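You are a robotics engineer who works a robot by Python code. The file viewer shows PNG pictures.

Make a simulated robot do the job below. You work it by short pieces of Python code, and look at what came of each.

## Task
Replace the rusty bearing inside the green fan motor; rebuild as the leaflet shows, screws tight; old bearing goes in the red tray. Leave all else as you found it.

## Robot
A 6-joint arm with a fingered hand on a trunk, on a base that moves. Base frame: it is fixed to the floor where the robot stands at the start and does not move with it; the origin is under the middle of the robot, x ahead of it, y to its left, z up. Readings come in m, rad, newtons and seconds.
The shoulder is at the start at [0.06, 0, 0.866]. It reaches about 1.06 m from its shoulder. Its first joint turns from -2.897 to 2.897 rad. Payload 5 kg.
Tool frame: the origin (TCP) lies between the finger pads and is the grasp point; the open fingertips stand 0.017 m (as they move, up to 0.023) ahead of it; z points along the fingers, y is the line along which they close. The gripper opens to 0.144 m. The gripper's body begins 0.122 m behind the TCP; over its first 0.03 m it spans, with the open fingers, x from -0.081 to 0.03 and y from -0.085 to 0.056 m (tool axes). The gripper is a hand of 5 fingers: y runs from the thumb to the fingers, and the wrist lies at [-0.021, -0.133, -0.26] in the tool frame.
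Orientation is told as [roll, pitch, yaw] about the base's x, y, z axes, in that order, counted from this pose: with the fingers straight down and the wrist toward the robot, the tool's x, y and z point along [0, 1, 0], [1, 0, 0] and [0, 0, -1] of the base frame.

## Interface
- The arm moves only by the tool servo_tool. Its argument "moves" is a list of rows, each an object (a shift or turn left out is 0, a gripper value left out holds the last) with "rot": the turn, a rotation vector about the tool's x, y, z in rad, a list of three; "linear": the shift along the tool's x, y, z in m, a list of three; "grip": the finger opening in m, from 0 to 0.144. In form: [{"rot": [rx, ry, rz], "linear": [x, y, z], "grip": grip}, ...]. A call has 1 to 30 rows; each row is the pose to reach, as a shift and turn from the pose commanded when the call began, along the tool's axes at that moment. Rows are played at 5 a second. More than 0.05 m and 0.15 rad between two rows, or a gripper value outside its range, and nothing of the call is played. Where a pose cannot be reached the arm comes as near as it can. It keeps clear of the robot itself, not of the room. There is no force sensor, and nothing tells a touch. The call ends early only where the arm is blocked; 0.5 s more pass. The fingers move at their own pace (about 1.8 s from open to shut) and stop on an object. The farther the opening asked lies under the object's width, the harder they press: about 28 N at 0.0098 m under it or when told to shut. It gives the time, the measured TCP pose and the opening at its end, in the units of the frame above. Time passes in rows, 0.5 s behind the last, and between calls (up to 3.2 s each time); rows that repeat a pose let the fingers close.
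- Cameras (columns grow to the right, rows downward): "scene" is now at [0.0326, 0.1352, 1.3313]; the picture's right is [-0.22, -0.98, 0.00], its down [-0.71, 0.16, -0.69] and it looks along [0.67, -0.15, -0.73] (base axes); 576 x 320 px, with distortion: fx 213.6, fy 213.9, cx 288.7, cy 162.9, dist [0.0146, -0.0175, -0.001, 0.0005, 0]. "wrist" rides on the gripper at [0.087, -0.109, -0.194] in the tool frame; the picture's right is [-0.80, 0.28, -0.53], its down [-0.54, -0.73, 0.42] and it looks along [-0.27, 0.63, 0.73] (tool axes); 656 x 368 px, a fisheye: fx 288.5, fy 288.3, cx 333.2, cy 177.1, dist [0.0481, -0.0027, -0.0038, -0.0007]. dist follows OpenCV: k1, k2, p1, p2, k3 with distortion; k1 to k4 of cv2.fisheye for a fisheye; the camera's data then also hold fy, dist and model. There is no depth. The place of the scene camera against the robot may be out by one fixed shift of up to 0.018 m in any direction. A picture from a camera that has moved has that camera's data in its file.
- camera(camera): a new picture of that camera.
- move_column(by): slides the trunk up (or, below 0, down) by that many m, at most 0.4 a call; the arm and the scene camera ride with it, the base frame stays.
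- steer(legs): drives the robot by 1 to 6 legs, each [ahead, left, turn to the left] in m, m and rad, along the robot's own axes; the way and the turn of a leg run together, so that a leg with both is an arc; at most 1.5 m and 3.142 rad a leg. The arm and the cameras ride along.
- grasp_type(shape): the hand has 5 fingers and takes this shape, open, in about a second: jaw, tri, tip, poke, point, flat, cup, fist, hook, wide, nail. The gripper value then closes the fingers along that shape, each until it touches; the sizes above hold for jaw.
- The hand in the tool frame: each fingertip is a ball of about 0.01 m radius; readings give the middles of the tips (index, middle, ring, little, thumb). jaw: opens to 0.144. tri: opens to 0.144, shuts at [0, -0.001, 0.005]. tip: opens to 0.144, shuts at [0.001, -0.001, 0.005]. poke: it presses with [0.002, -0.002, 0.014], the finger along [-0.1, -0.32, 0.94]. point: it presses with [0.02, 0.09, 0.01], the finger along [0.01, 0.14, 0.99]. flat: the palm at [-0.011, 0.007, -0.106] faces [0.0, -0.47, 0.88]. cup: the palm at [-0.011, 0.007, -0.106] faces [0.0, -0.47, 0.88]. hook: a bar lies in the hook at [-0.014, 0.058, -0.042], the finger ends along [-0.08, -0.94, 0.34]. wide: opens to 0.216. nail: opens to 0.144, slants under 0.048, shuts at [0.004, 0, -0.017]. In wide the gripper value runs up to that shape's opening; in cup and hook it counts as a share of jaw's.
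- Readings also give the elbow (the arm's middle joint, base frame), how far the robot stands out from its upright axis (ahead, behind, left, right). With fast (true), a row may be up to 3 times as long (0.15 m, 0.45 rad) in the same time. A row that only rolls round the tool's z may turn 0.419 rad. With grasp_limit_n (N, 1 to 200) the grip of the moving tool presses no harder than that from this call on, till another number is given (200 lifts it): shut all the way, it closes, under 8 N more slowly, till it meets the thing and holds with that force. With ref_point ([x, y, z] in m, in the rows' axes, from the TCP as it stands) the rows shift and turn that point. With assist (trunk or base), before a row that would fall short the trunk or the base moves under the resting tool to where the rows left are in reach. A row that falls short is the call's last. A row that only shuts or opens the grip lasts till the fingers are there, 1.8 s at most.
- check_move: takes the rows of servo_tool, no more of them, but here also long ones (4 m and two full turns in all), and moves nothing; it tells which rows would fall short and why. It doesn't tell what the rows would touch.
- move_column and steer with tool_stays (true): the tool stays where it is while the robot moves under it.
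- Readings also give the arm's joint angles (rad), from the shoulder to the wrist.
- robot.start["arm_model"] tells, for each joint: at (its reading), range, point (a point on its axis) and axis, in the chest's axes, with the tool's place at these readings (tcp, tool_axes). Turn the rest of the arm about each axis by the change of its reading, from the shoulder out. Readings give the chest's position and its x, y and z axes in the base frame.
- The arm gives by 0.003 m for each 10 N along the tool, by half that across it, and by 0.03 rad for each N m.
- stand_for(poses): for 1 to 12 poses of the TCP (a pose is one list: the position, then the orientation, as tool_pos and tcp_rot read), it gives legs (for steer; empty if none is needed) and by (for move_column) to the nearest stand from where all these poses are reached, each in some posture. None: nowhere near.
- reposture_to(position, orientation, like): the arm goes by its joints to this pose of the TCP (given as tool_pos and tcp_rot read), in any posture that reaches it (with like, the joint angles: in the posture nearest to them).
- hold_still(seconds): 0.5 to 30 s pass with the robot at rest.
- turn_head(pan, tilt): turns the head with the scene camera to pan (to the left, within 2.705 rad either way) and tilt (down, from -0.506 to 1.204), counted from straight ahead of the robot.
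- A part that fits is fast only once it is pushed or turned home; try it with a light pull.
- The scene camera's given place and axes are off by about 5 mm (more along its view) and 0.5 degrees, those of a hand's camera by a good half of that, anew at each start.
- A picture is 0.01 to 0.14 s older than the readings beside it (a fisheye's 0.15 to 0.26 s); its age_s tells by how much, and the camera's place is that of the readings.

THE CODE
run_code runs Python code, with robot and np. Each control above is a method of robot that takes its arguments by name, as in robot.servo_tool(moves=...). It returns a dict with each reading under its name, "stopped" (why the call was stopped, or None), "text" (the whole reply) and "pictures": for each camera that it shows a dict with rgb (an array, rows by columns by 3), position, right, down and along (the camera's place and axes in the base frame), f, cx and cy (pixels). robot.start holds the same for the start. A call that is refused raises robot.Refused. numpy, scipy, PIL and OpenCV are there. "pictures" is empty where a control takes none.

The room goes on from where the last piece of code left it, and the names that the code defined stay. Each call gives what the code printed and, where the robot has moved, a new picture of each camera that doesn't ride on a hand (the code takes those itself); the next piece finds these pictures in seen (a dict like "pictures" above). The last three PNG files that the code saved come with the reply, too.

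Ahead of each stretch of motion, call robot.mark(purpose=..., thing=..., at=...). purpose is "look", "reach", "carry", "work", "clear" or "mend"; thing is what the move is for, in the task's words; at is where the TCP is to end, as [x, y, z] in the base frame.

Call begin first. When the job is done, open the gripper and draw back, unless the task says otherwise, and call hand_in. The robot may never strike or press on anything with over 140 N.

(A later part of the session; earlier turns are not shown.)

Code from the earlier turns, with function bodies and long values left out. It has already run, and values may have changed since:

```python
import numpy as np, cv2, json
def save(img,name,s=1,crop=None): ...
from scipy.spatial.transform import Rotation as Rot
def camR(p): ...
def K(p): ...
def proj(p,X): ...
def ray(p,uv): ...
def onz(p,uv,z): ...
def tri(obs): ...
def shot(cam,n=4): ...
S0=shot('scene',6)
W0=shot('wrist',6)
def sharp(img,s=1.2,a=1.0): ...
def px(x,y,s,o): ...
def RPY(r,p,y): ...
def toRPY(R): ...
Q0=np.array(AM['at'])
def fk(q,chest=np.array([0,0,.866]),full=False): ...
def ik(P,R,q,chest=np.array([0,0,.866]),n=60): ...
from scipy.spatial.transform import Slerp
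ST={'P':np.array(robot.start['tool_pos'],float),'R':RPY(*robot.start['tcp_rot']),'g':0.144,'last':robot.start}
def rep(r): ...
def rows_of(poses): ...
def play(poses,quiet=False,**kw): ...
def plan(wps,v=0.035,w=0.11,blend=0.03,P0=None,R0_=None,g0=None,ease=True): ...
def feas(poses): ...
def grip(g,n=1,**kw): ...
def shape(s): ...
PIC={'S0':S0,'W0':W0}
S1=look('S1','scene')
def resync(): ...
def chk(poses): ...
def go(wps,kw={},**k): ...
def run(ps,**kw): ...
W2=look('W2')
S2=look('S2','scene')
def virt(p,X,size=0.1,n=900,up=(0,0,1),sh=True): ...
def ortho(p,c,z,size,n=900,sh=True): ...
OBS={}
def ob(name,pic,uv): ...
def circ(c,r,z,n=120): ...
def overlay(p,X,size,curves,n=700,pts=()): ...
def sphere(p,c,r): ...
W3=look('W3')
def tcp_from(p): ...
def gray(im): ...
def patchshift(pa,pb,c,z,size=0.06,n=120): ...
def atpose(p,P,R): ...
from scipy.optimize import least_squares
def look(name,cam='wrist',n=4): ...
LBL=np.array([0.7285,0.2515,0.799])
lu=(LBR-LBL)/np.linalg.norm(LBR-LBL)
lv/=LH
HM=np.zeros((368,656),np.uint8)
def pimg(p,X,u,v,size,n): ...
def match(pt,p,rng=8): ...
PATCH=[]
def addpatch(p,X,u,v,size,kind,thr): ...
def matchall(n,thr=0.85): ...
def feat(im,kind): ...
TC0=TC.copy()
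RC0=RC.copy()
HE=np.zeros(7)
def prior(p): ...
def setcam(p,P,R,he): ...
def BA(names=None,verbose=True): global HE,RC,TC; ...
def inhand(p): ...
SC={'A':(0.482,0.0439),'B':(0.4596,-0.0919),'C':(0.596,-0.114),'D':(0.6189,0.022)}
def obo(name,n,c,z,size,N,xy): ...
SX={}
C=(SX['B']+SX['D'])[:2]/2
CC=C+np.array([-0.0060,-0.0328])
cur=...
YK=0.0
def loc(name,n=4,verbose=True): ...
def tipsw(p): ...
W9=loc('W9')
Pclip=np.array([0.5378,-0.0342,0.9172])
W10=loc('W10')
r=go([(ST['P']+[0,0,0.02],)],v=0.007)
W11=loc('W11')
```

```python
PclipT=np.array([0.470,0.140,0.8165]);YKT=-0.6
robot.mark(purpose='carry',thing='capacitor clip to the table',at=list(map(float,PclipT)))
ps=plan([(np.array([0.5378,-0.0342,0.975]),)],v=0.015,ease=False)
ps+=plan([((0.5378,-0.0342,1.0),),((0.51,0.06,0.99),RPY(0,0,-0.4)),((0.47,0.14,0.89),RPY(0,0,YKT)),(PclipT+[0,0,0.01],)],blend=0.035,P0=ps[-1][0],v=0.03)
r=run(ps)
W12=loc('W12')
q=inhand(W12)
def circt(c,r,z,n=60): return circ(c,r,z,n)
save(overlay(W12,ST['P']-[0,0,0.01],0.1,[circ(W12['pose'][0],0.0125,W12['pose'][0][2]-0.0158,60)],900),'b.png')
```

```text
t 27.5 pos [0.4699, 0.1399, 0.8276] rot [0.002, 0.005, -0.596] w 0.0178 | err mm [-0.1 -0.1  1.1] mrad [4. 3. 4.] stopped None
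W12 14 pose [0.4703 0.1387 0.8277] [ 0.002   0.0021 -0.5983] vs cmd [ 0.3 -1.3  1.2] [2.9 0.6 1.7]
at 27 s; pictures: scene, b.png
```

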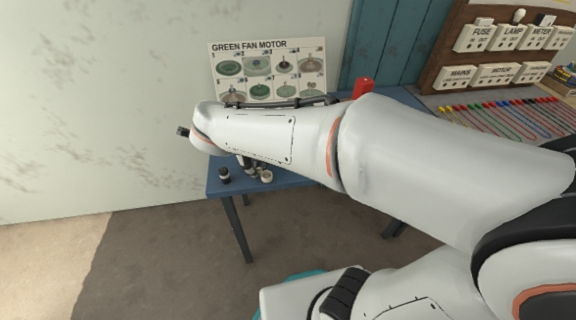

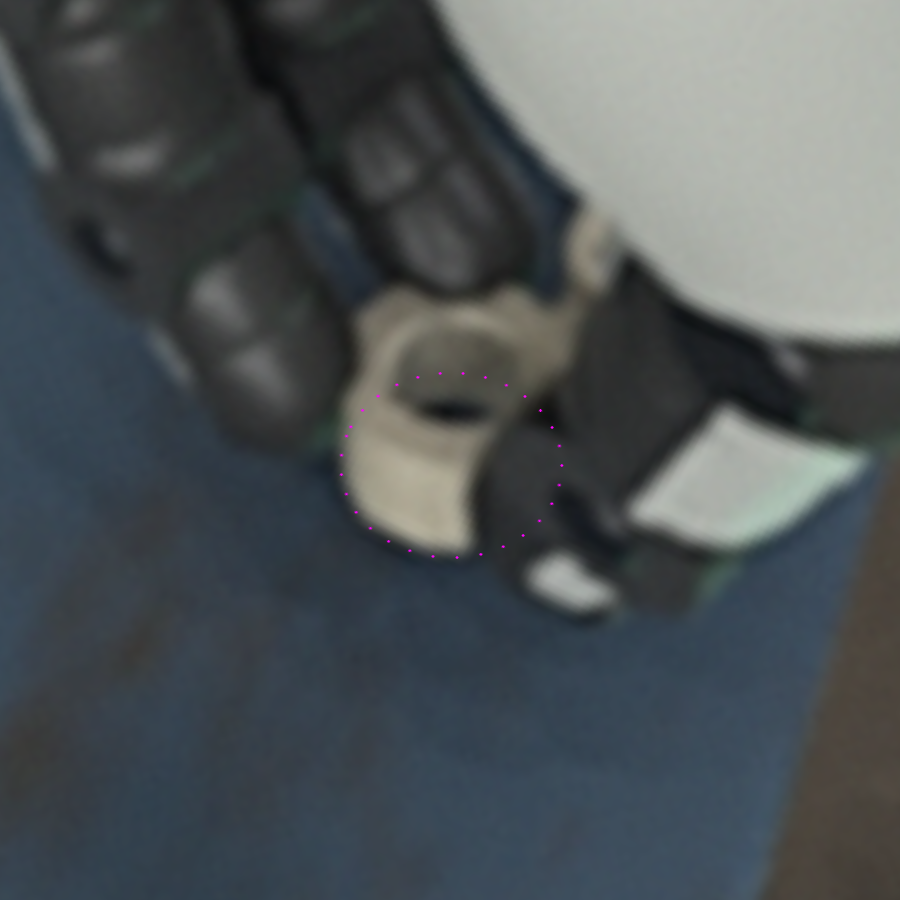

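```python
r=go([(PclipT,)],v=0.006)
robot.mark(purpose='clear',thing='capacitor clip',at=[0.47,0.14,0.9])
r=grip(0.046)
W13=loc('W13')
save(overlay(W13,ST['P']-[0,0,0.01],0.1,[circ(W13['pose'][0],0.0125,0.8017,60)],700),'a.png')
# scene camera against the map
HMw=HM
def calscene(p):
    global HM
    p.setdefault('rawc',(p['position'].copy(),camR(p).copy()))
    P0,Rr=p['rawc']
    def setc(d):
        p['position']=P0+d[:3];p['right'],p['down'],p['along']=(Rot.from_rotvec(d[3:]).as_matrix()@Rr.T).T
    X=np.array([SX['A'],SX['B'],SX['D'],[0.5395,-0.0348,0.945],[0.5335,-0.0676,0.955],[0.4934,-0.2273,0.875],[0.4311,0.2977,0.8017]]);uv=np.array([OBS[k]['S0'] for k in ('screwA','screwB','screwD','shaft','captop','yelhole','tcorner')])
    sg=np.full(len(X),0.4);d=np.zeros(6)
    for rnd in range(3):
        def res(d): setc(d);return np.r_[d/[.012,.012,.012,.009,.009,.009],((proj(p,X)-uv)/sg[:,None]).ravel()]
        s=least_squares(res,d,x_scale=1e-3,loss='soft_l1',f_scale=2);d=s.x;res(d);print(np.round(d*1000,1),len(X),np.median(np.abs(proj(p,X)-uv)))
        HM=np.zeros((320,576),np.uint8);mm=[(pt['X'],match(pt,p)) for pt in PATCH];HM=HMw
        mm=[m for m in mm if m[1][1]>0.8]
        X=np.r_[X[:7],[m[0] for m in mm]];uv=np.r_[uv[:7],[m[1][0] for m in mm]];sg=np.r_[sg[:7],np.full(len(mm),0.15)]
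    setc(d);return d
DS=calscene(S0)
def fixscene(p):
    p.setdefault('rawc',(p['position'].copy(),camR(p).copy()))
    p['position']=S0['position'].copy();p['right'],p['down'],p['along']=camR(S0);return p
fixscene(S1);fixscene(S2)
for k in ('redtop','redhole','yelhole','bearing','blockcorner'): print(k,*tri([(PIC[n],uv) for n,uv in OBS[k].items()]))
save(np.hstack([virt(p,(0.585,-0.223,0.95),0.2,700)[0] for p in (W0,S2)]),'b.png')
```

```text
t 28.3 pos [0.4701, 0.1397, 0.8174] rot [0.002, 0.005, -0.598] w 0.0181 | err mm [ 0.1 -0.3  0.9] mrad [4. 3. 2.] stopped None
t 30.0 pos [0.4697, 0.1397, 0.817] rot [0.002, 0.005, -0.596] w 0.0456 | err mm [-0.3 -0.3  0.5] mrad [4. 3. 4.] stopped None
W13 12 pose [0.4701 0.1386 0.8171] [ 0.0031  0.0027 -0.5986] vs cmd [ 0.1 -1.4  0.6] [4.1 0.4 1.4]
[-10.5   6.4  -6.   -2.6   5.4  -1.8] 7 0.17919516274596958
[-9.2  6.9 -2.9 -5.8 10.9  0.8] 52 0.11092379798593299
[-9.2  7.1 -3.5 -6.1 10.2  0.7] 52 0.10740255732180515
redtop [ 0.5816 -0.2194  1.0281] [array([0. , 0.4]), array([ 0.4, -0.7])]
redhole [ 0.576  -0.2167  0.8759] [array([-0.1, -0.2]), array([-0.1,  0.5])]
yelhole [ 0.4945 -0.2271  0.8747] [array([-0.1,  0. ]), array([-0.1,  0.1]), array([0.2, 0. ])]
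bearing [ 0.5328 -0.339   0.816 ] [array([-0.5, -0.4]), array([0.1, 1.3])]
blockcorner [ 0.4343 -0.1983  0.8142] [array([-0.3, -0.2]), array([0. , 0.7])]
at 30 s; pictures: scene, a.png, b.png
```

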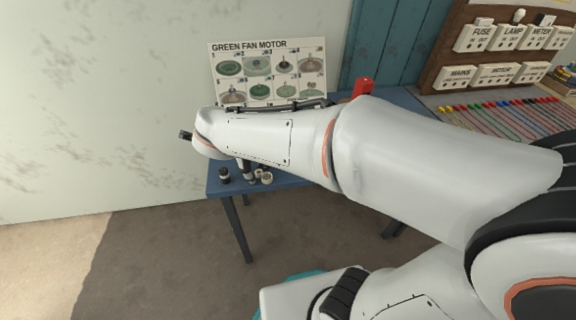

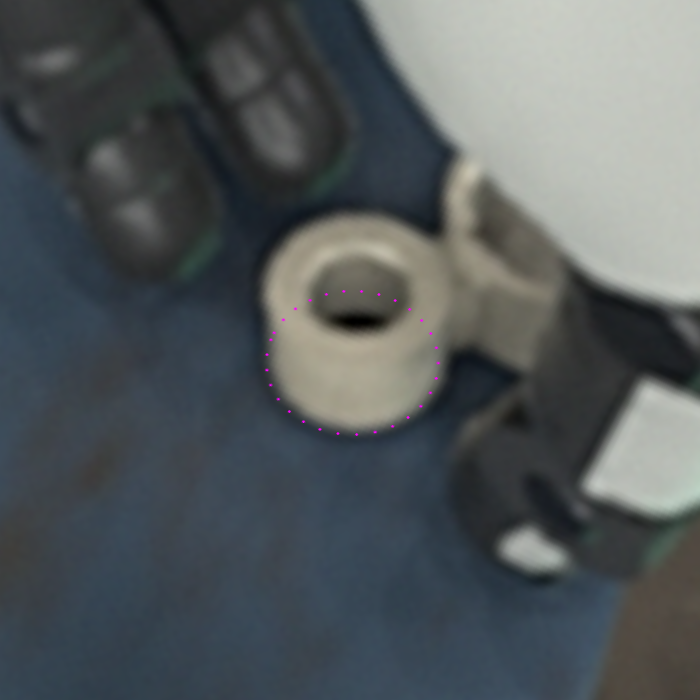

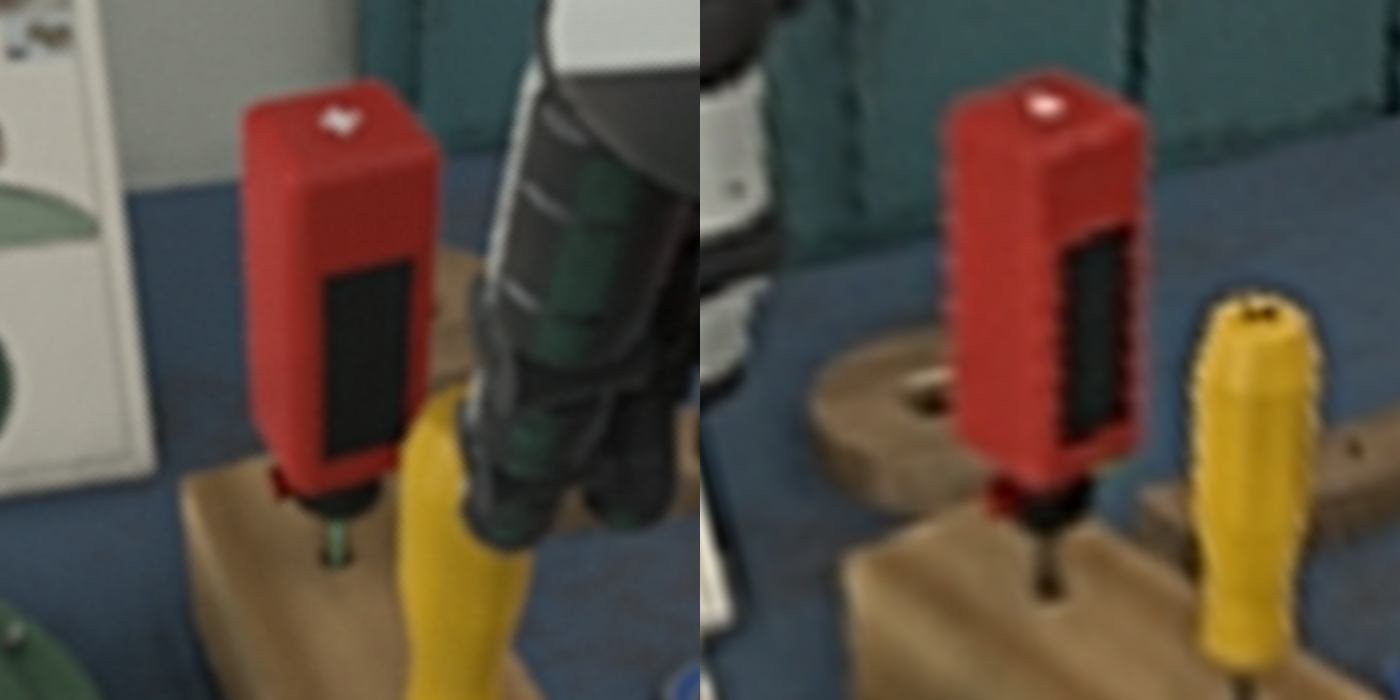

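```python
_,b0,_=virt(W0,(0.585,-0.223,0.95),0.2,700);_,b2,_=virt(S2,(0.585,-0.223,0.95),0.2,700)
for k,a,b in [('TL',(325,278),(360,247)),('TR',(412,262),(432,224)),('BL',(325,460),(360,445)),('cross',(341,120),(345,103)),('hole',(337,557),(346,585)),('nub',(285,485),(303,498))]:
    print(k,*tri([(W0,b0(*a)),(S2,b2(*b))]))
o=(325,65)
print('rack',onz(S2,[px(531,408,8,o),px(474,411,8,o),px(312,410,8,o),px(550,386,8,o),px(582,418,8,o)],0.822))
print('ring',onz(S2,[px(188,310,8,o)],0.832),'tray',onz(S2,[px(715,430,8,o),px(962,462,8,o),px(1006,585,8,o),px(708,540,8,o)],0.825))
TH=0.35
for yaw in (0.13,0.5,-0.3):
  for P in [(0.58,-0.22,0.98),(0.58,-0.22,1.09),(0.4826,0.0438,0.99),(0.4826,0.0438,1.05),(0.4603,-0.0918,0.99),(0.596,-0.114,0.99),(0.6186,0.022,0.99),(0.62,-0.42,0.97),(0.62,-0.42,1.2),(0.58,-0.22,1.2)]:
    R=RPY(-TH,0,yaw);c=chk([(np.array(P),R,None)]);q,e,sv=ik(np.array(P),R,Q0);print(yaw,P,'ok' if 'every row is in reach' in c else 'NO',np.round(q,2),round(sv,3))
```

```text
TL [ 0.5582 -0.2095  0.9973] [array([ 0.3, -0.7]), array([0.1, 0.3])]
TR [ 0.557  -0.2319  0.9988] [array([ 0.2, -0.5]), array([0.1, 0.2])]
BL [ 0.5565 -0.2085  0.9368] [array([ 0.2, -0.5]), array([0.1, 0.2])]
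cross [ 0.5814 -0.2197  1.028 ] [array([ 0.4, -0.6]), array([0. , 0.3])]
hole [ 0.5766 -0.2166  0.8756] [array([ 0.1, -0.2]), array([0.1, 0.1])]
nub [ 0.5739 -0.2005  0.9129] [array([ 0.1, -0.4]), array([0.1, 0.2])]
rack [[ 0.6504 -0.4279  0.822 ]
 [ 0.6541 -0.3981  0.822 ]
 [ 0.6721 -0.3179  0.822 ]
 [ 0.666  -0.448   0.822 ]
 [ 0.6371 -0.4486  0.822 ]]
ring [[ 0.7579 -0.2849  0.832 ]] tray [[ 0.6103 -0.5046  0.825 ]
 [ 0.5614 -0.6078  0.825 ]
 [ 0.4768 -0.5626  0.825 ]
 [ 0.5339 -0.449   0.825 ]]
0.13 (0.58, -0.22, 0.98) ok [ 0.42 -0.1   0.    1.75 -0.13  0.91 -0.96] 0.092
0.13 (0.58, -0.22, 1.09) ok [ 0.42 -0.05  0.    1.42 -0.25  1.24 -1.03] 0.1
0.13 (0.4826, 0.0438, 0.99) ok [-0.33 -0.43  0.    2.01 -0.8   1.18 -0.1 ] 0.096
0.13 (0.4826, 0.0438, 1.05) ok [-0.33 -0.41  0.    1.84 -0.82  1.33 -0.22] 0.103
0.13 (0.4603, -0.0918, 0.99) NO [ 0.15 -0.54  0.    2.08 -0.4   1.04 -0.64] 0.077
0.13 (0.596, -0.114, 0.99) ok [ 0.16 -0.14  0.    1.76 -0.38  0.95 -0.6 ] 0.092
0.13 (0.6186, 0.022, 0.99) ok [-0.17 -0.08  0.    1.69 -0.68  1.05 -0.21] 0.104
0.13 (0.62, -0.42, 0.97) ok [ 0.72  0.32  0.    1.27  0.07  1.06 -1.38] 0.089
0.13 (0.62, -0.42, 1.2) NO [ 0.72  0.56  0.    0.38 -0.28  1.82 -1.42] 0.008
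0.13 (0.58, -0.22, 1.2) ok [ 0.42  0.11  0.    0.94 -0.41  1.64 -1.15] 0.067
0.5 (0.58, -0.22, 0.98) ok [ 0.54 -0.05  0.    1.7   0.2   1.1  -1.64] 0.108
0.5 (0.58, -0.22, 1.09) ok [ 0.54 -0.    0.    1.37  0.03  1.4  -1.6 ] 0.098
0.5 (0.4826, 0.0438, 0.99) NO [-0.15 -0.5   0.    2.05 -0.34  1.01 -0.72] 0.078
0.5 (0.4826, 0.0438, 1.05) NO [-0.15 -0.47  0.    1.88 -0.38  1.18 -0.78] 0.087
0.5 (0.4603, -0.0918, 0.99) NO [ 0.36 -0.52  0.    2.07  0.05  1.11 -1.39] 0.083
0.5 (0.596, -0.114, 0.99) ok [ 0.29 -0.13  0.    1.75  0.05  1.01 -1.31] 0.098
0.5 (0.6186, 0.022, 0.99) ok [-0.05 -0.12  0.    1.74 -0.22  0.93 -0.83] 0.093
0.5 (0.62, -0.42, 0.97) ok [ 0.8   0.42  0.    1.13  0.2   1.36 -1.93] 0.082
0.5 (0.62, -0.42, 1.2) NO [ 0.8   0.58  0.    0.38 -0.09  1.97 -1.83] 0.008
0.5 (0.58, -0.22, 1.2) ok [ 0.54  0.17  0.    0.86 -0.17  1.8  -1.63] 0.062
-0.3 (0.58, -0.22, 0.98) ok [ 0.27 -0.06  0.    1.71 -0.66  1.02 -0.2 ] 0.102
-0.3 (0.58, -0.22, 1.09) ok [ 0.27 -0.01  0.    1.38 -0.7   1.33 -0.42] 0.097
-0.3 (0.4826, 0.0438, 0.99) ok [-0.44 -0.29  0.    1.89 -1.13  1.53  0.29] 0.128
-0.3 (0.4826, 0.0438, 1.05) ok [-0.44 -0.26  0.    1.72 -1.17  1.67  0.14] 0.119
-0.3 (0.4603, -0.0918, 0.99) ok [-0.05 -0.44  0.    2.01 -0.91  1.27  0.02] 0.102
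-0.3 (0.596, -0.114, 0.99) ok [ 0.02 -0.06  0.    1.68 -0.86  1.18  0.01] 0.11
-0.3 (0.6186, 0.022, 0.99) ok [-0.28  0.05  0.    1.55 -1.04  1.39  0.21] 0.107
-0.3 (0.62, -0.42, 0.97) ok [ 0.61  0.29  0.    1.3  -0.37  0.97 -0.64] 0.091
-0.3 (0.62, -0.42, 1.2) NO [ 0.61  0.55  0.    0.38 -0.6   1.77 -0.97] 0.007
-0.3 (0.58, -0.22, 1.2) ok [ 0.27  0.16  0.    0.88 -0.83  1.73 -0.68] 0.06
at 30 s; pictures: scene
```

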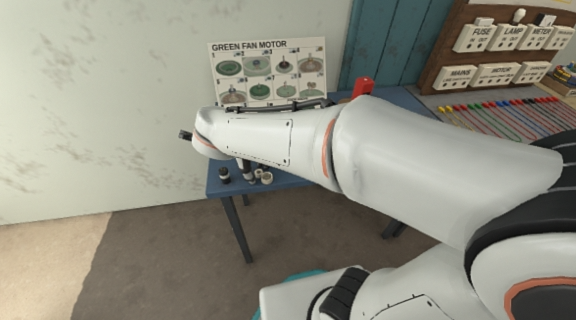

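```python
robot.mark(purpose='reach',thing='red cordless screwdriver',at=[0.58,-0.215,1.075])
r=go([((0.47,0.14,0.92),None,0.05),((0.53,0.02,1.06),RPY(-0.15,0,-0.3),0.06),((0.58,-0.215,1.11),RPY(-TH,0,0),0.07),((0.58,-0.217,1.07),)],blend=0.04)
W14=loc('W14')
save(sharp(W14['rgb']),'a.png',2.2)
save(virt(W14,(0.578,-0.217,0.96),0.16,1000)[0],'b.png')
```

```text
t 34.3 pos [0.5812, -0.2184, 1.0697] rot [-0.351, -0.001, 0.003] w 0.0677 | err mm [ 1.2 -1.4 -0.3] mrad [-1. -1.  3.] stopped None
W14 18 pose [ 0.5816 -0.2186  1.0698] [-0.3486 -0.0016  0.0025] vs cmd [ 1.6 -1.6 -0.2] [ 1.4 -1.6  2.5]
at 34 s; pictures: scene, a.png, b.png
```

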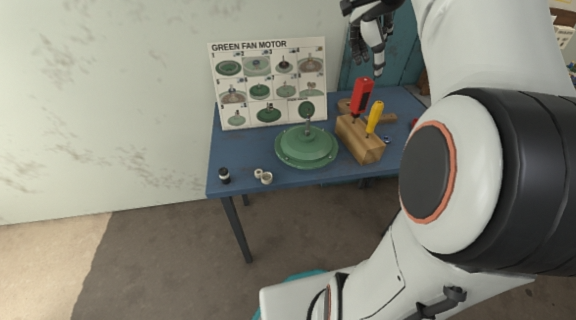

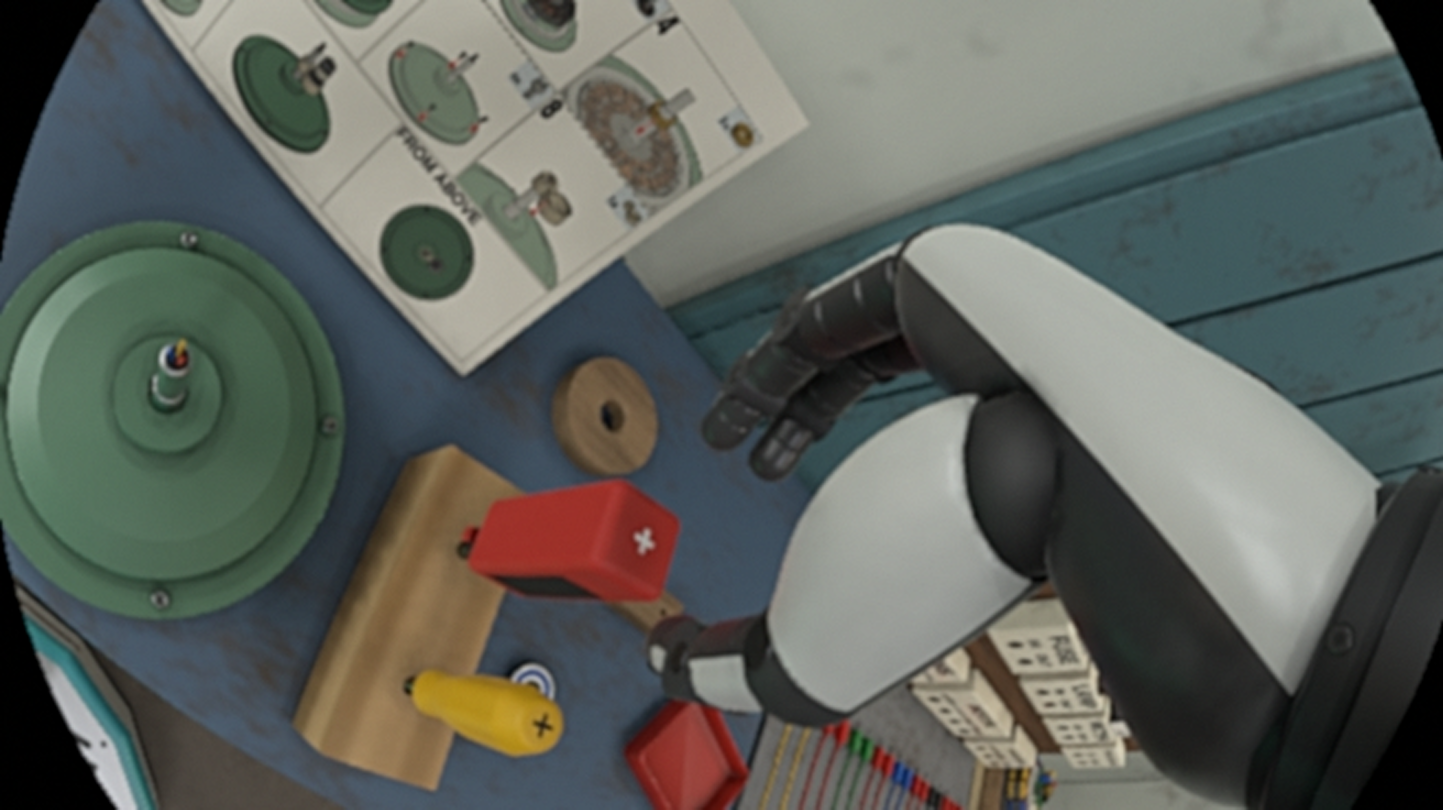

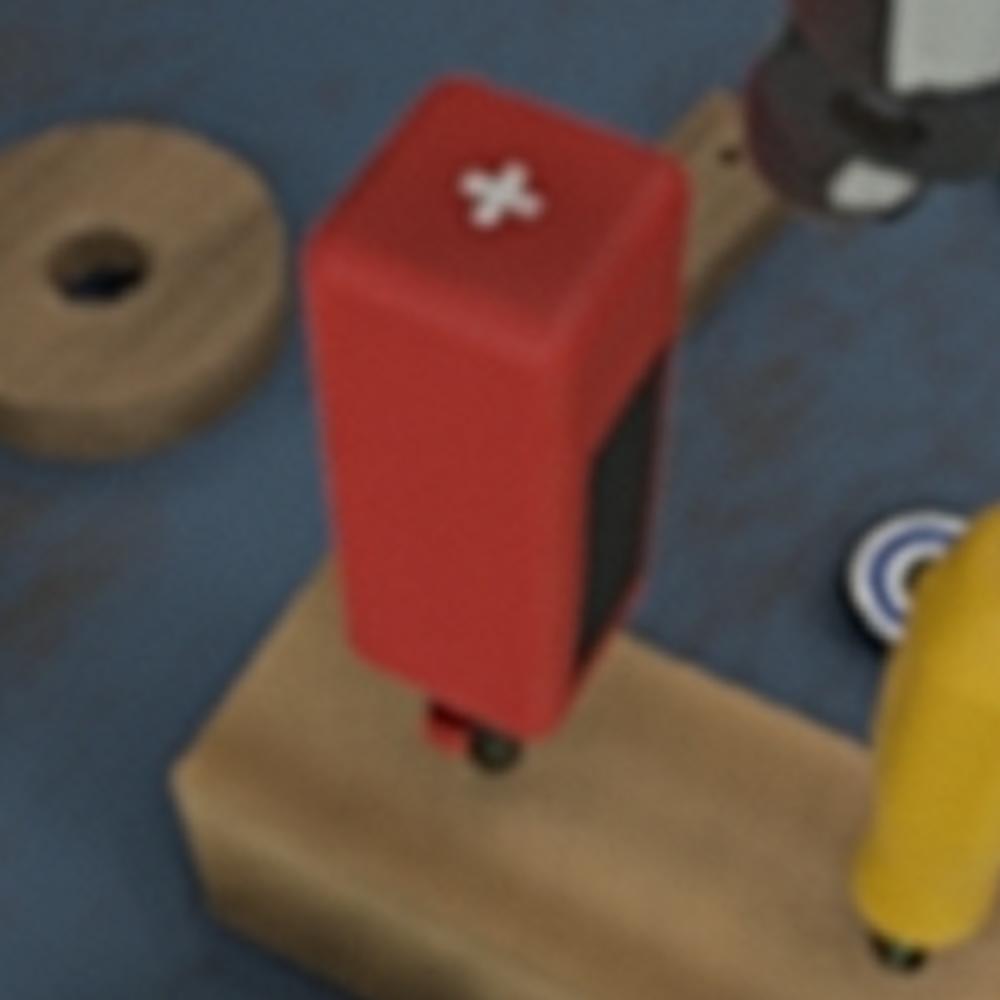

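```python
def sdbox(Pl,h,r):
    q=np.abs(Pl)-(h-r);return np.linalg.norm(np.maximum(q,0),axis=-1)+np.minimum(q.max(-1),0)-r
def raymin(p,uv,sdf,X,span=0.1,n=200):
    d=ray(p,uv);t=np.linalg.norm(X-p['position'])+np.linspace(-span,span,n)
    return sdf(p['position']+d[:,None,:]*t[None,:,None]).min(1)
def rededge(p,X,size=0.2,n=600):
    im,back,fwd=virt(p,X,size,n,sh=False);f=im.astype(float)
    red=cv2.GaussianBlur(f[...,0]-1.6*f[...,1]+0.3*f[...,2],(0,0),2)
    m=(red>28).astype(np.uint8);cs,_=cv2.findContours(m,cv2.RETR_EXTERNAL,cv2.CHAIN_APPROX_NONE);c=max(cs,key=len)[::6,0,:]
    return np.array([back(*q) for q in c])
XD=np.array([0.579,-0.218,0.97])
ED={n:rededge(PIC[n],XD) for n in ('W0','W14','S2')}
def drvR(x): return Rot.from_euler('zyx',[x[5],x[3],x[4]]).as_matrix()
def resd(x):
    Rr=drvR(x);h=np.array([x[6],x[7],x[8]/2]);c=x[:3]-Rr[:,2]*h[2]
    out=[raymin(PIC[n],uv,lambda P:sdbox((P-c)@Rr,h,x[9]),XD)/(0.0004 if n[0]=='W' else 0.001) for n,uv in ED.items()]
    out.append((proj(W14,x[:3])[0]-cr14)/0.15);out.append((proj(W0,x[:3])[0]-b0(341,120))/0.2)
    return np.concatenate(out)
cr14=virt(W14,(0.578,-0.217,0.96),0.16,1000)[1](500,195)
s=least_squares(resd,[0.5815,-0.2195,1.028,0.03,0.02,0,0.02,0.02,0.11,0.005],x_scale=[1e-3]*3+[1e-2]*3+[1e-3]*4,loss='cauchy');DRV=s.x;print(DRV,np.median(np.abs(s.fun)))
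Rd=drvR(DRV);print('axis at hole',DRV[:3]-Rd[:,2]*(DRV[2]-0.875))
bk=virt(W14,(0.578,-0.217,0.96),0.16,1000)[1]
print('hole',*tri([(W14,bk(495,750)),(W0,b0(337,557)),(S2,b2(346,585))]))
print('ring',*tri([(W14,bk(98,266)),(S2,px(188,310,8,o))]))
print('rackhole',*tri([(W14,bk(731,156)),(S2,px(531,408,8,o))]))
print('yeltop',*tri([(W14,px(543,724,2.2,(0,0))),(W3,px(1088,676,2.2,(0,0))),(W2,px(910,717,2.2,(0,0)))]))
save(ortho(W14,(0.6,-0.3),0.812,0.4,900)[0],'a.png')
```

```text
[ 0.579  -0.2184  1.0266  0.0011  0.0148  0.1273  0.019   0.0194  0.1048
 -0.0081] 0.6976416674137411
axis at hole [ 0.5788 -0.2162  0.875 ]
hole [ 0.5782 -0.2169  0.8741] [array([0.4, 0.5]), array([ 0.1, -0.3]), array([-0.2,  0.2])]
ring [ 0.7557 -0.2851  0.8335] [array([-0.4, -0.6]), array([ 0.3, -0. ])]
rackhole [ 0.6477 -0.4246  0.8238] [array([0.4, 0.3]), array([-0.2,  0.1])]
yeltop [ 0.4975 -0.231   0.9978] [array([0.1, 0.7]), array([ 0.1, -0.8]), array([-0.4,  0.1])]
at 34 s; pictures: a.png
```

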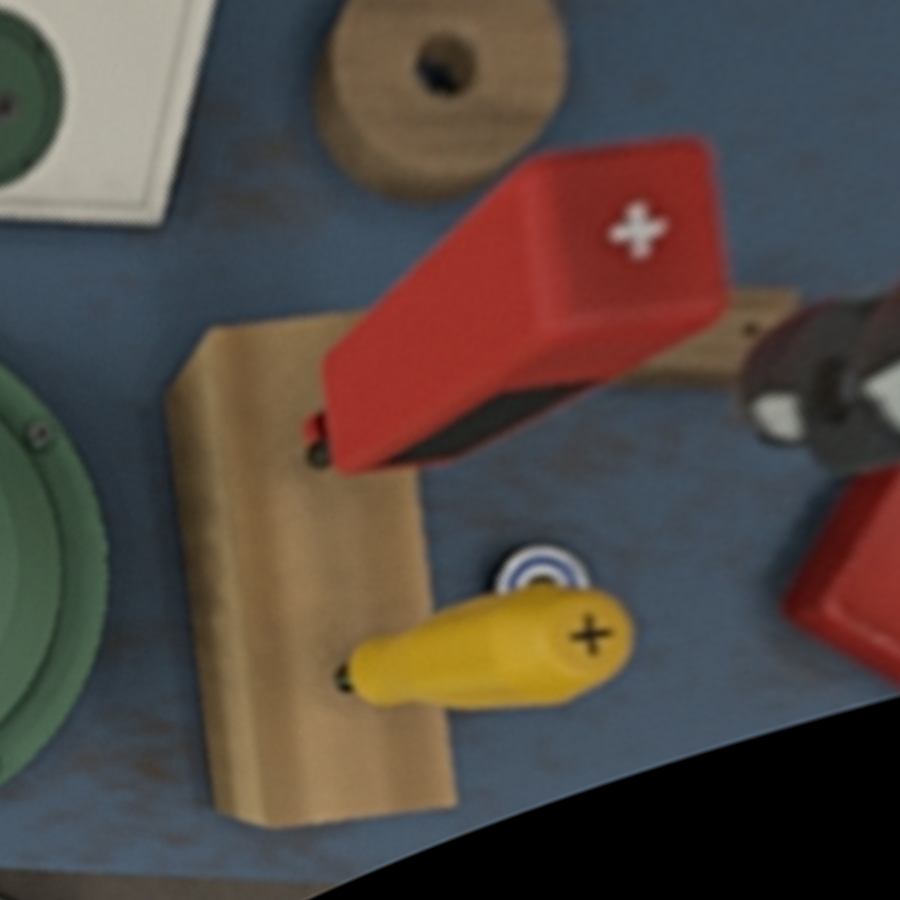

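```python
Pdrv=np.array([0.5785,-0.2150,0.981]);YD=0.127
robot.mark(purpose='reach',thing='red cordless screwdriver',at=list(map(float,Pdrv)))
r=go([((0.5785,-0.215,1.045),RPY(-TH,0,YD),0.058),(Pdrv,None,0.056)],v=0.02,blend=0.01)
W15=loc('W15')
save(sharp(W15['rgb']),'a.png',2.2)
save(overlay(W15,(0.578,-0.217,0.95),0.14,[sphere(W15,c,.01) for c in tipsw(W15)],1000),'b.png')
```

```text
t 35.7 pos [0.5795, -0.2178, 0.9823] rot [-0.347, 0.0, 0.128] w 0.0564 | err mm [ 1.  -2.8  1.3] mrad [3. 0. 1.] stopped None
W15 12 pose [ 0.5797 -0.2179  0.9861] [-0.3451 -0.0021  0.1285] vs cmd [ 1.2 -2.9  5.1] [ 5.1 -1.4  1.5]
at 36 s; pictures: scene, a.png, b.png
```

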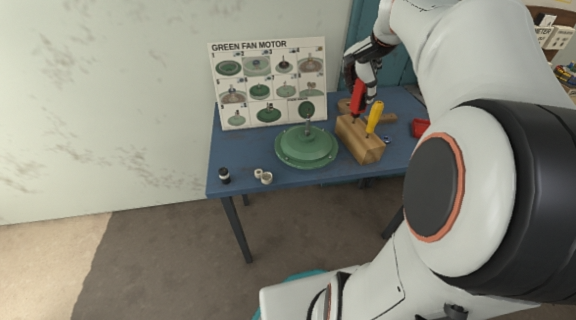

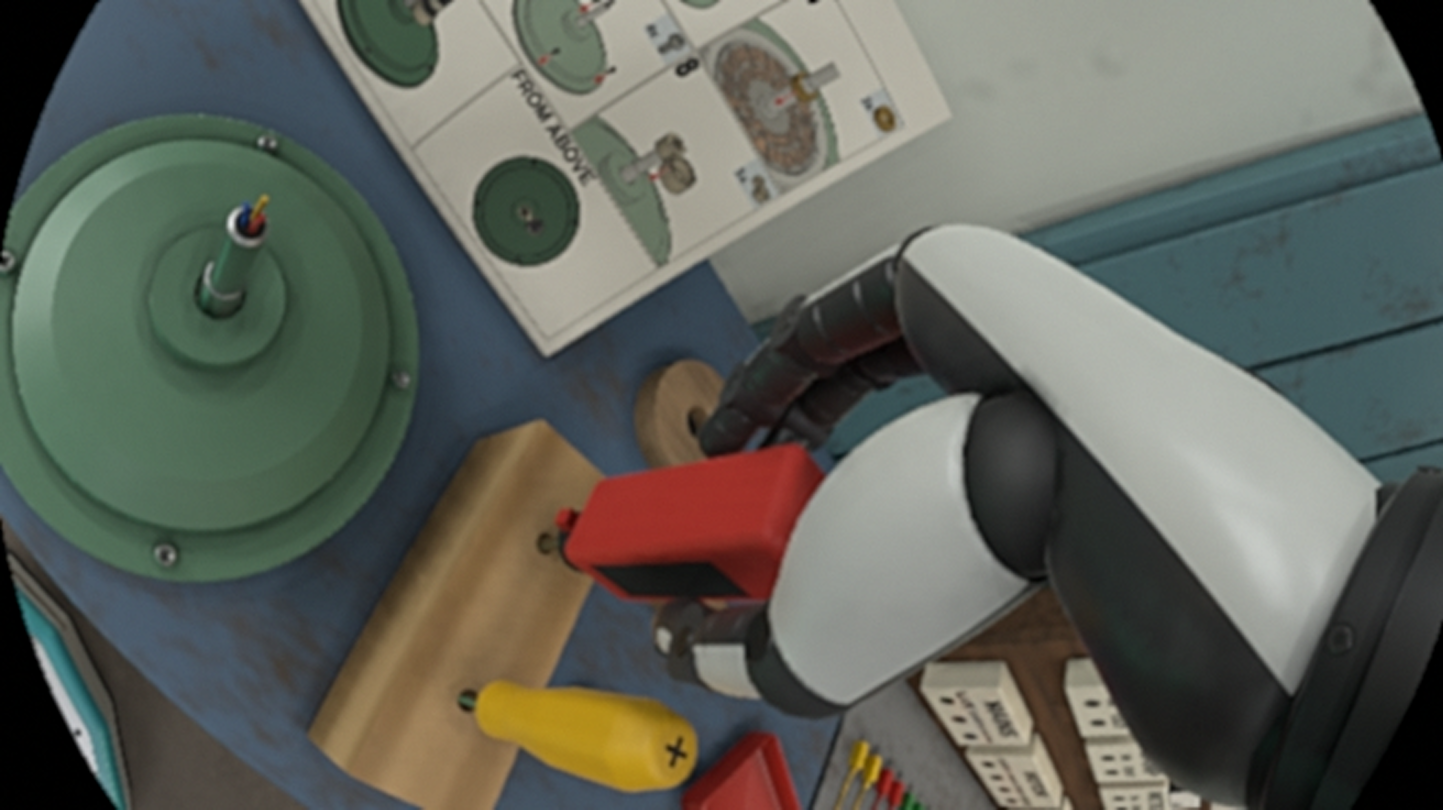

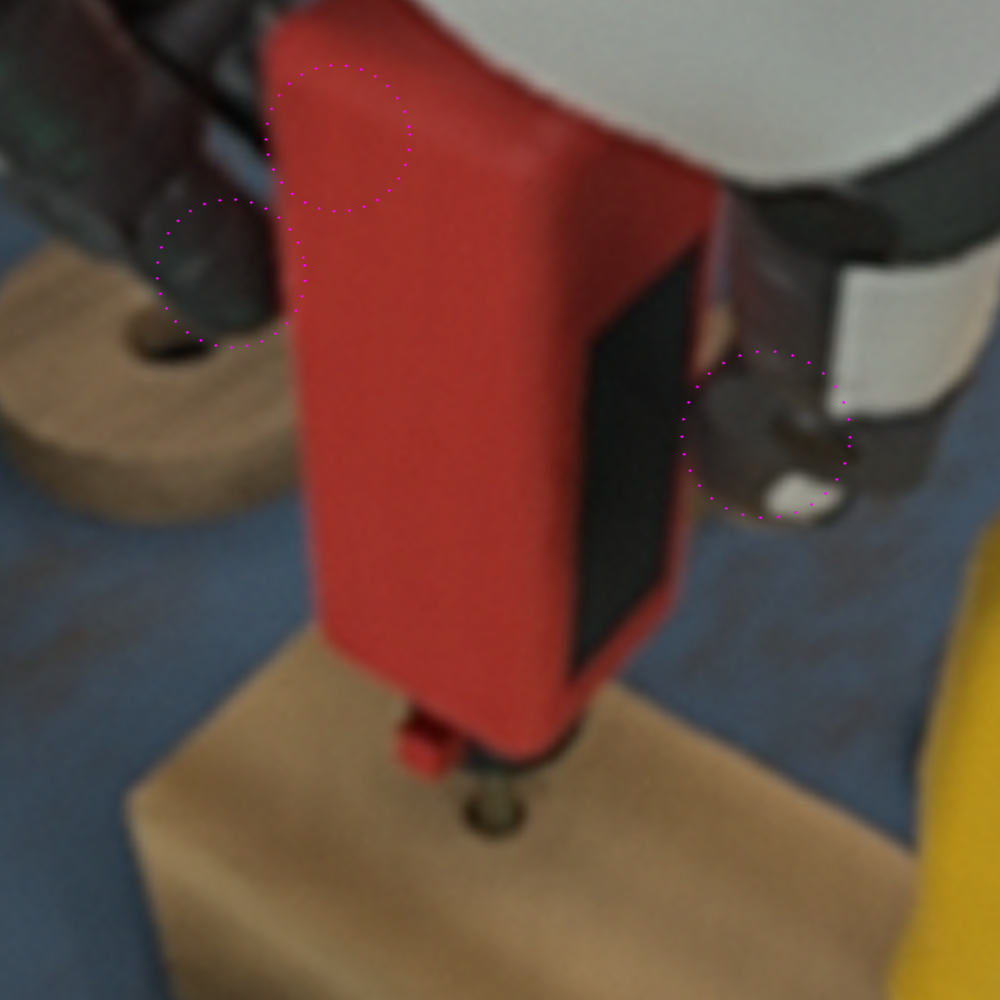

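```python
for c in [(0.665,-0.13),(0.68,-0.2),(0.72,-0.215),(0.76,-0.215),(0.67,-0.09),(0.44,-0.145),(0.56,-0.37),(0.55,-0.41),(0.585,-0.36),(0.57,-0.3),(0.45,-0.34),(0.5,-0.42),(0.45,-0.41),(0.72,-0.37),(0.74,-0.41)]:
    addpatch(W14,(*c,0.8017),(0,-1,0),(-1,0,0),0.04,'t',0.004)
for a in np.arange(0.28,0.41,0.03):
    for b in np.arange(0.03,0.28,0.035):
        n0=len(PATCH)
        for p in (W15,W14):
            if len(PATCH)==n0: addpatch(p,LBL+a*lu+b*lv,lu,-lv,0.04,'l',0.04)
print(len(PATCH),{n:matchall(n) for n in PIC if n[0]=='W'})
BA(verbose=False)
{n:matchall(n) for n in PIC if n[0]=='W'}
BA()
SC['C']=(0.5964,-0.1136)
NS=('W3','W8','W9','W11','W14','W15')
save(np.vstack([np.hstack([ortho(PIC[n],c,0.844,0.024,200)[0] for n in NS]) for c in SC.values()]),'a.png')
```

```text
100 {'W0': 46, 'W1': 60, 'W2': 53, 'W3': 57, 'W4': 57, 'W5': 64, 'W6': 43, 'W7': 44, 'W8': 65, 'W9': 41, 'W10': 40, 'W11': 40, 'W12': 27, 'W13': 24, 'W14': 52, 'W15': 41}
HE mm/mrad [-1.32  1.26  1.5  -3.59 -0.65  0.01 -0.46] +- [1.1  1.22 1.66 1.07 1.13 1.76 1.13] table 0.7997 +- 0.0018 median res 0.22506458839099963
W0 46 d [-0.8 -0.2 -0.3  0.2  0.8  1.4] vs cmd [-0.5 -0.2 -1.1] [0.2 0.7 0.4]
W2 43 d [-0.5  0.3 -0.5 -2.4  1.9  0.8] vs cmd [-0.5  0.2 -0.3] [-3.7  4.  -0.3]
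W3 57 d [-0.  -1.2  0.1  1.7  3.   0.2] vs cmd [ 1.5 -1.8  1.3] [ 5.1  4.2 -0. ]
W4 57 d [-0.1 -0.6 -1.5  1.   0.4 -0.2] vs cmd [ 1.7 -1.8 -0.4] [ 3.2  1.5 -0.4]
W5 63 d [ 0.   0.2 -1.1  0.8 -0.5 -0.7] vs cmd [ 1.  -2.4 -0.3] [ 1.5 -2.  -0. ]
W6 45 d [ 0.1  0.1  0.3 -0.9 -0.6 -1.3] vs cmd [ 1.2 -0.1  2.1] [2.6 2.2 3.9]
W7 44 d [-0.2  1.1 -0.4  1.4 -0.1 -0. ] vs cmd [ 0.4 -0.1  0.6] [5.3 0.7 4.4]
W8 61 d [ 0.3  0.6 -0.   0.9 -0.7  0.5] vs cmd [ 1.5 -0.  -0.3] [ 0.  -4.2 -0. ]
W9 41 d [-0.3  0.4  0.6  0.4  2.4  0.9] vs cmd [ 0.5 -0.2  1.5] [ 3.9  2.  -2.7]
W10 40 d [ 0.4  0.6 -0.1 -0.2 -1.1  0.1] vs cmd [ 0.8 -0.2 -0. ] [ 3.7 -1.5 -2.4]
W11 39 d [-0.3  0.3  0.1  0.1 -1.1  0.3] vs cmd [ 0.1 -0.6 -0.2] [ 3.6 -1.9 -3.5]
W12 27 d [ 0.7 -0.4  0.4 -2.4 -0.4 -1.3] vs cmd [ 0.6 -0.9  1. ] [3.1 2.5 1.5]
W13 23 d [ 0.6 -1.1  0.1 -0.4 -0.6 -2. ] vs cmd [ 0.4 -1.   0.3] [4.7 1.8 1.5]
W14 47 d [-0.1  0.5 -0.9  1.6 -1.3  1. ] vs cmd [ 1.4 -1.5 -1.7] [ 1.5 -2.   3. ]
W15 40 d [ 0.3 -0.2  4.   0.3 -2.2  2. ] vs cmd [ 0.9 -2.7  3.9] [ 5.2 -0.8  1.7]
HE mm/mrad [-1.29  1.23  1.57 -3.53 -0.43  0.11 -0.38] +- [1.1  1.22 1.66 1.07 1.13 1.75 1.12] table 0.7996 +- 0.0018 median res 0.2148198765361542
at 36 s; pictures: a.png
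```

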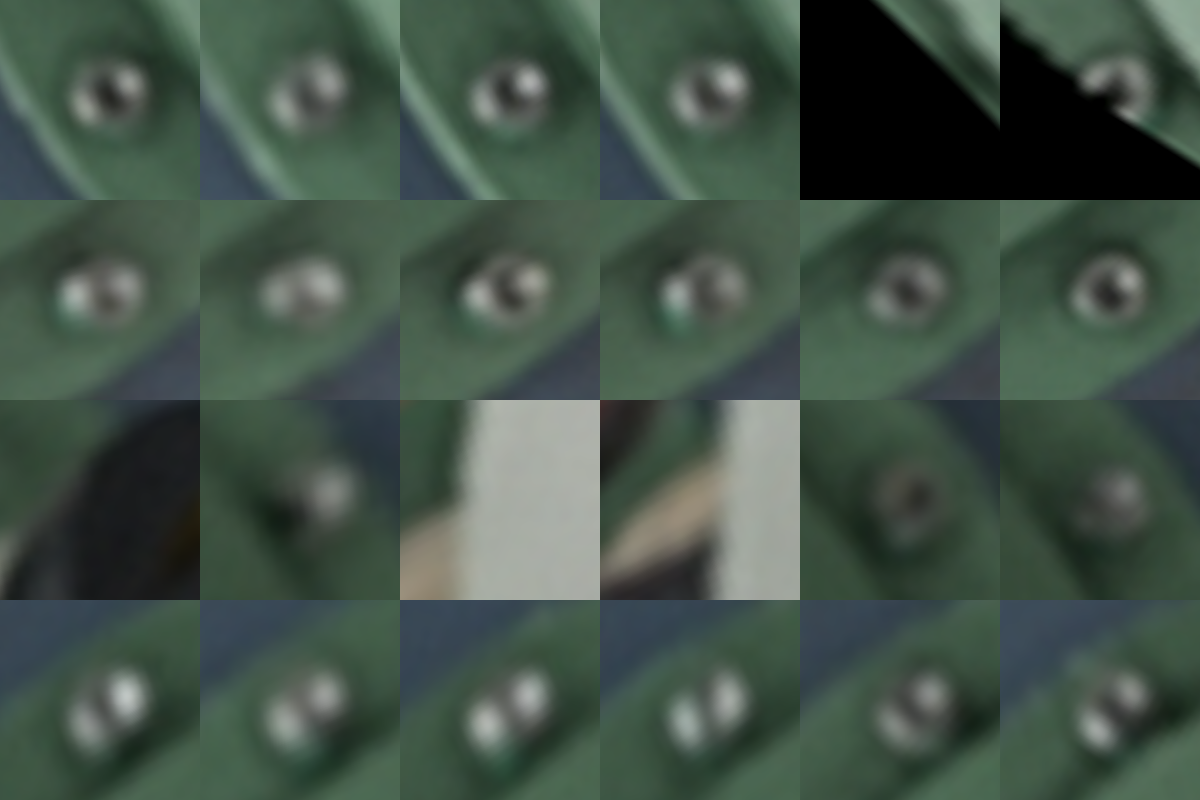

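```python
print(W15['age_s'],W15['raw'][0],W15['tcp'])
W15b=loc('W15b');print(W15b['age_s'],W15b['raw'][0],W15b['d'])
ps=[robot.camera(camera='wrist') for i in range(3)]
for p in ps: print(p['pictures']['wrist']['age_s'],p['pictures']['wrist']['position'],list(p.keys()))
print(np.abs(W15b['rgb'].astype(int)-W15['rgb']).mean())
```

```text
0.208 [ 0.5787 -0.2172  0.9796] [ 0.5795 -0.2178  0.9823]
W15b 41 pose [ 0.5794 -0.2177  0.9848] [-0.3457 -0.0022  0.1286] vs cmd [ 0.9 -2.7  3.8] [ 4.5 -1.7  1.6]
0.208 [ 0.578  -0.2157  0.9808] [ 0.0006 -0.0009  0.0032  0.0005 -0.0035  0.002 ]
0.208 [ 0.4533 -0.0846  1.1333] ['stopped', 'text', 'taken', 'pictures']
0.208 [ 0.4533 -0.0846  1.1333] ['stopped', 'text', 'taken', 'pictures']
0.208 [ 0.4533 -0.0846  1.1333] ['stopped', 'text', 'taken', 'pictures']
3.1227299840933194
at 36 s; pictures: none, as the robot has not moved
```

```python
def unraw(p,he):
    P,R=p['raw'];Rc=Rot.from_rotvec(he[3:6]).as_matrix()@RC0;cam=P+R@(TC0+he[:3]);Rw=R@Rc
    R2=Rw@RC0.T;p['raw']=(cam-R2@TC0,R2)
for n in ('W9','W10','W11','W12','W13','W14','W15'): unraw(PIC[n],np.array([0.01,0.97,-0.07,-2.44,-1.88,0.04])*1e-3)
del PIC['W15b']
for pt in PATCH: pt['obs'].pop('W15b',None)
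W15['use']=False
def tcp_from(p):
    R=camR(p).T@RC0.T;return p['position']-R@TC0,R
import inspect
def plan(wps,v=0.035,w=0.11,blend=0.03,P0=None,R0_=None,g0=None,ease=True):
    Ps=[ST['P'] if P0 is None else np.array(P0,float)];Rs=[ST['R'] if R0_ is None else R0_];gs=[ST['g'] if g0 is None else g0];vs=[]
    for wp in wps:
        Ps.append(np.array(wp[0],float));Rs.append(Rs[-1] if len(wp)<2 or wp[1] is None else wp[1]);gs.append(gs[-1] if len(wp)<3 or wp[2] is None else wp[2]);vs.append(wp[3] if len(wp)>3 else v)
    Ps=np.array(Ps);n=len(Ps)
    L=np.linalg.norm(np.diff(Ps,axis=0),axis=1)
    A=np.array([Rot.from_matrix(Rs[i].T@Rs[i+1]).magnitude() for i in range(n-1)])
    D=np.maximum(np.maximum(L/np.array(vs),A/w),1e-3);T=np.r_[0,np.cumsum(D)]
    sl=Slerp(T,Rot.from_matrix(np.array(Rs)))
    def lin(t): return np.array([np.interp(t,T,Ps[:,k]) for k in range(3)])
    def pos(t):
        for i in range(1,n-1):
            if L[i-1]<1e-6 or L[i]<1e-6: continue
            b=min(blend,L[i-1]/2,L[i]/2);a0=T[i]-b/L[i-1]*D[i-1];a1=T[i]+b/L[i]*D[i]
            if a0<t<a1:
                u=(t-a0)/(a1-a0);return (1-u)**2*lin(a0)+2*u*(1-u)*Ps[i]+u*u*lin(a1)
        return lin(t)
    N=max(1,int(np.ceil(T[-1]-1e-6)))
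    if ease and N>=2: sp=np.r_[.6,np.ones(N-1),.4,.06]
    elif ease: sp=np.array([.9,.1])
    else: sp=np.ones(N)
    ts=np.minimum(np.cumsum(sp)/sp.sum()*T[-1],T[-1]);ts[-1]=T[-1]
    gch=np.ptp(gs)>1e-6
    return [(pos(t),sl(t).as_matrix(),float(np.interp(t,T,gs)) if gch else None) for t in ts]
robot.mark(purpose='reach',thing='red cordless screwdriver',at=list(map(float,Pdrv)))
r=grip(0.02,grasp_limit_n=200);print(r['fingertips'])
W16=loc('W16')
BA()
save(overlay(W16,(0.578,-0.217,0.95),0.14,[sphere(W16,c,.01) for c in tipsw(W16)],1000),'b.png')
```

```text
t 37.0 pos [0.5796, -0.2177, 0.9826] rot [-0.347, -0.002, 0.128] w 0.0364 | err mm [ 1.1 -2.7  1.6] mrad [ 3. -2.  1.] stopped None
[[0.0122, 0.0281, 0.0054], [-0.0132, 0.0275, 0.0048], [-0.0351, -0.008, -0.0872], [-0.0509, -0.0098, -0.0946], [0.0004, -0.029, 0.0034]]
W16 41 pose [ 0.5794 -0.2173  0.9802] [-0.3453 -0.0027  0.1287] vs cmd [ 0.9 -2.3 -0.8] [ 5.  -2.   1.7]
W0 46 d [-0.4 -0.   0.  -0.3  0.2  1.3] vs cmd [ 0.   0.  -0.8] [-0.3  0.2  0.3]
W2 43 d [-0.   0.2 -0.2 -3.   1.2  0.8] vs cmd [-0.   0.1 -0.1] [-4.3  3.2 -0.3]
W3 57 d [ 0.2 -1.3  0.5  1.2  2.4  0.2] vs cmd [ 1.7 -2.   1.7] [4.5 3.7 0. ]
W4 57 d [ 0.1 -0.7 -1.1  0.4 -0.2 -0.1] vs cmd [ 1.9 -1.9  0. ] [ 2.6  0.9 -0.3]
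W5 63 d [ 0.2  0.1 -0.8  0.3 -1.1 -0.7] vs cmd [ 1.2 -2.5  0. ] [ 1.  -2.6  0. ]
W6 45 d [ 0.2 -0.1  0.5 -1.3 -1.1 -1.3] vs cmd [ 1.3 -0.3  2.3] [2.1 1.7 3.9]
W7 44 d [-0.2  0.9 -0.3  1.  -0.6 -0.1] vs cmd [ 0.4 -0.3  0.7] [4.9 0.2 4.3]
W8 61 d [ 0.5  0.5  0.3  0.4 -1.3  0.5] vs cmd [ 1.7 -0.1  0. ] [-0.5 -4.8  0. ]
W9 41 d [-0.4  0.4  0.7  0.8  3.   1. ] vs cmd [ 1.1 -0.4  1.9] [ 3.3  1.3 -2.7]
W10 40 d [ 0.3  0.5  0.   0.2 -0.5  0.1] vs cmd [ 1.4 -0.4  0.3] [ 3.1 -2.1 -2.3]
W11 39 d [-0.5  0.3  0.2  0.4 -0.5  0.4] vs cmd [ 0.7 -0.8  0.2] [ 3.  -2.6 -3.5]
W12 27 d [ 0.   0.1  0.3 -1.4 -0.7 -1.1] vs cmd [ 0.4 -1.   1.2] [2.6 1.7 1.6]
W13 23 d [-0.1 -0.7  0.1  0.6 -0.9 -1.9] vs cmd [ 0.2 -1.1  0.5] [4.3 1.  1.6]
W14 47 d [-0.5  0.2  0.   1.9 -0.6  0.4] vs cmd [ 1.7 -1.9 -0.5] [ 0.9 -2.5  2.8]
W16 39 d [ 0.2 -0.3  0.1  0.1  0.1  0.8] vs cmd [ 1.6 -2.6  0.6] [ 4.6 -1.3  1. ]
HE mm/mrad [ 0.78  1.29  0.38 -3.97 -0.82  0.85 -0.48] +- [1.1  1.22 1.66 1.07 1.13 1.76 1.13] table 0.8015 +- 0.0018 median res 0.214758061947092
at 37 s; pictures: scene, b.png
```

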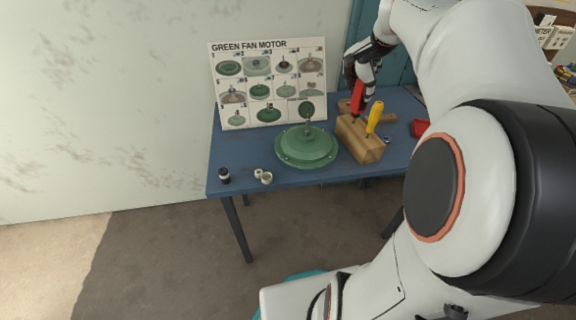

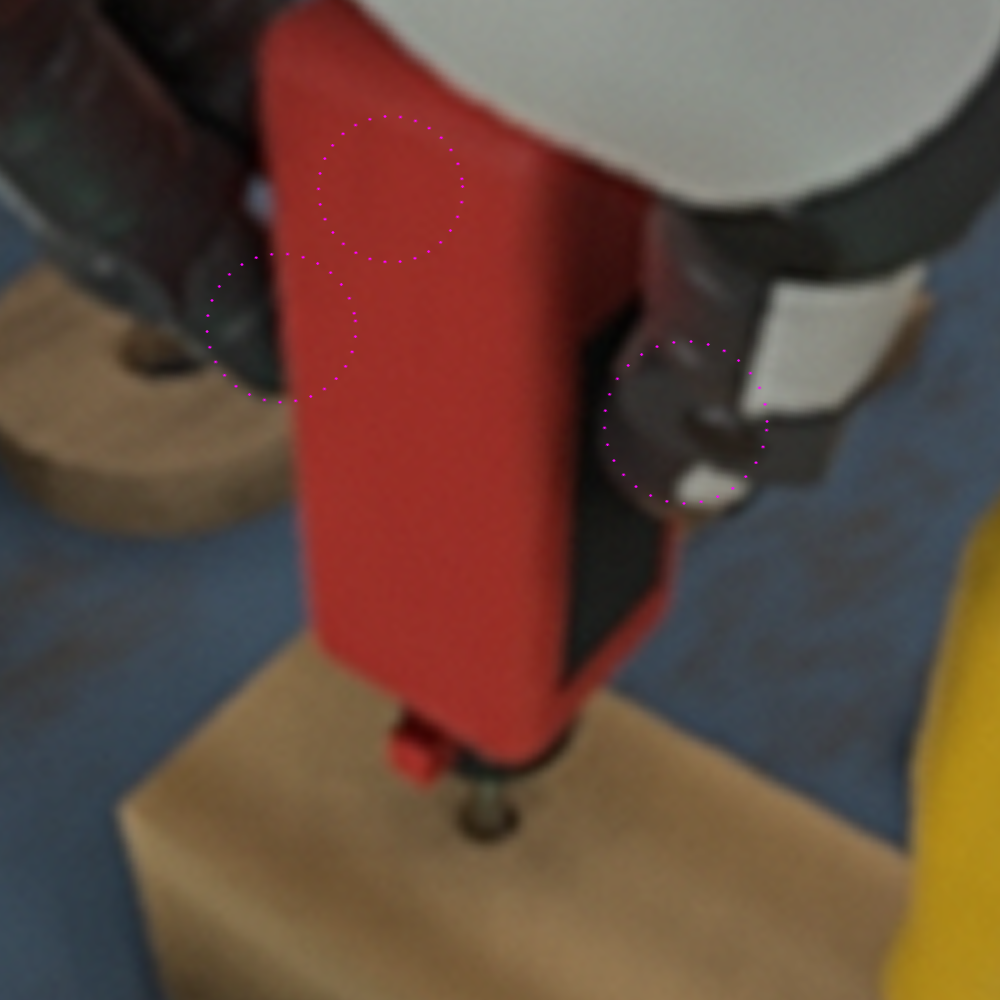

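```python
robot.mark(purpose='carry',thing='red cordless screwdriver out of its block',at=[0.579,-0.215,1.066])
r=go([(Pdrv+[0,0,0.085],)],v=0.018);print(r['fingertips'])
W17=loc('W17');S17=fixscene(look('S17','scene'))
save(virt(W17,(0.578,-0.217,0.98),0.14,1000)[0],'b.png')
save(virt(S17,(0.578,-0.217,0.98),0.25,700)[0],'c.png')
```

```text
t 38.7 pos [0.5789, -0.2176, 1.0672] rot [-0.345, 0.001, 0.127] w 0.0356 | err mm [ 0.4 -2.6  1.2] mrad [ 5.  2. -0.] stopped None
[[0.0124, 0.0278, 0.0045], [-0.0124, 0.0275, 0.006], [-0.0358, -0.0069, -0.0932], [-0.0531, -0.0082, -0.1007], [0.0011, -0.0295, 0.004]]
W17 55 pose [ 0.5799 -0.2176  1.0669] [-0.3458  0.0011  0.1267] vs cmd [ 1.4 -2.6  0.9] [ 4.   1.6 -0.3]
at 39 s; pictures: scene, b.png, c.png
```

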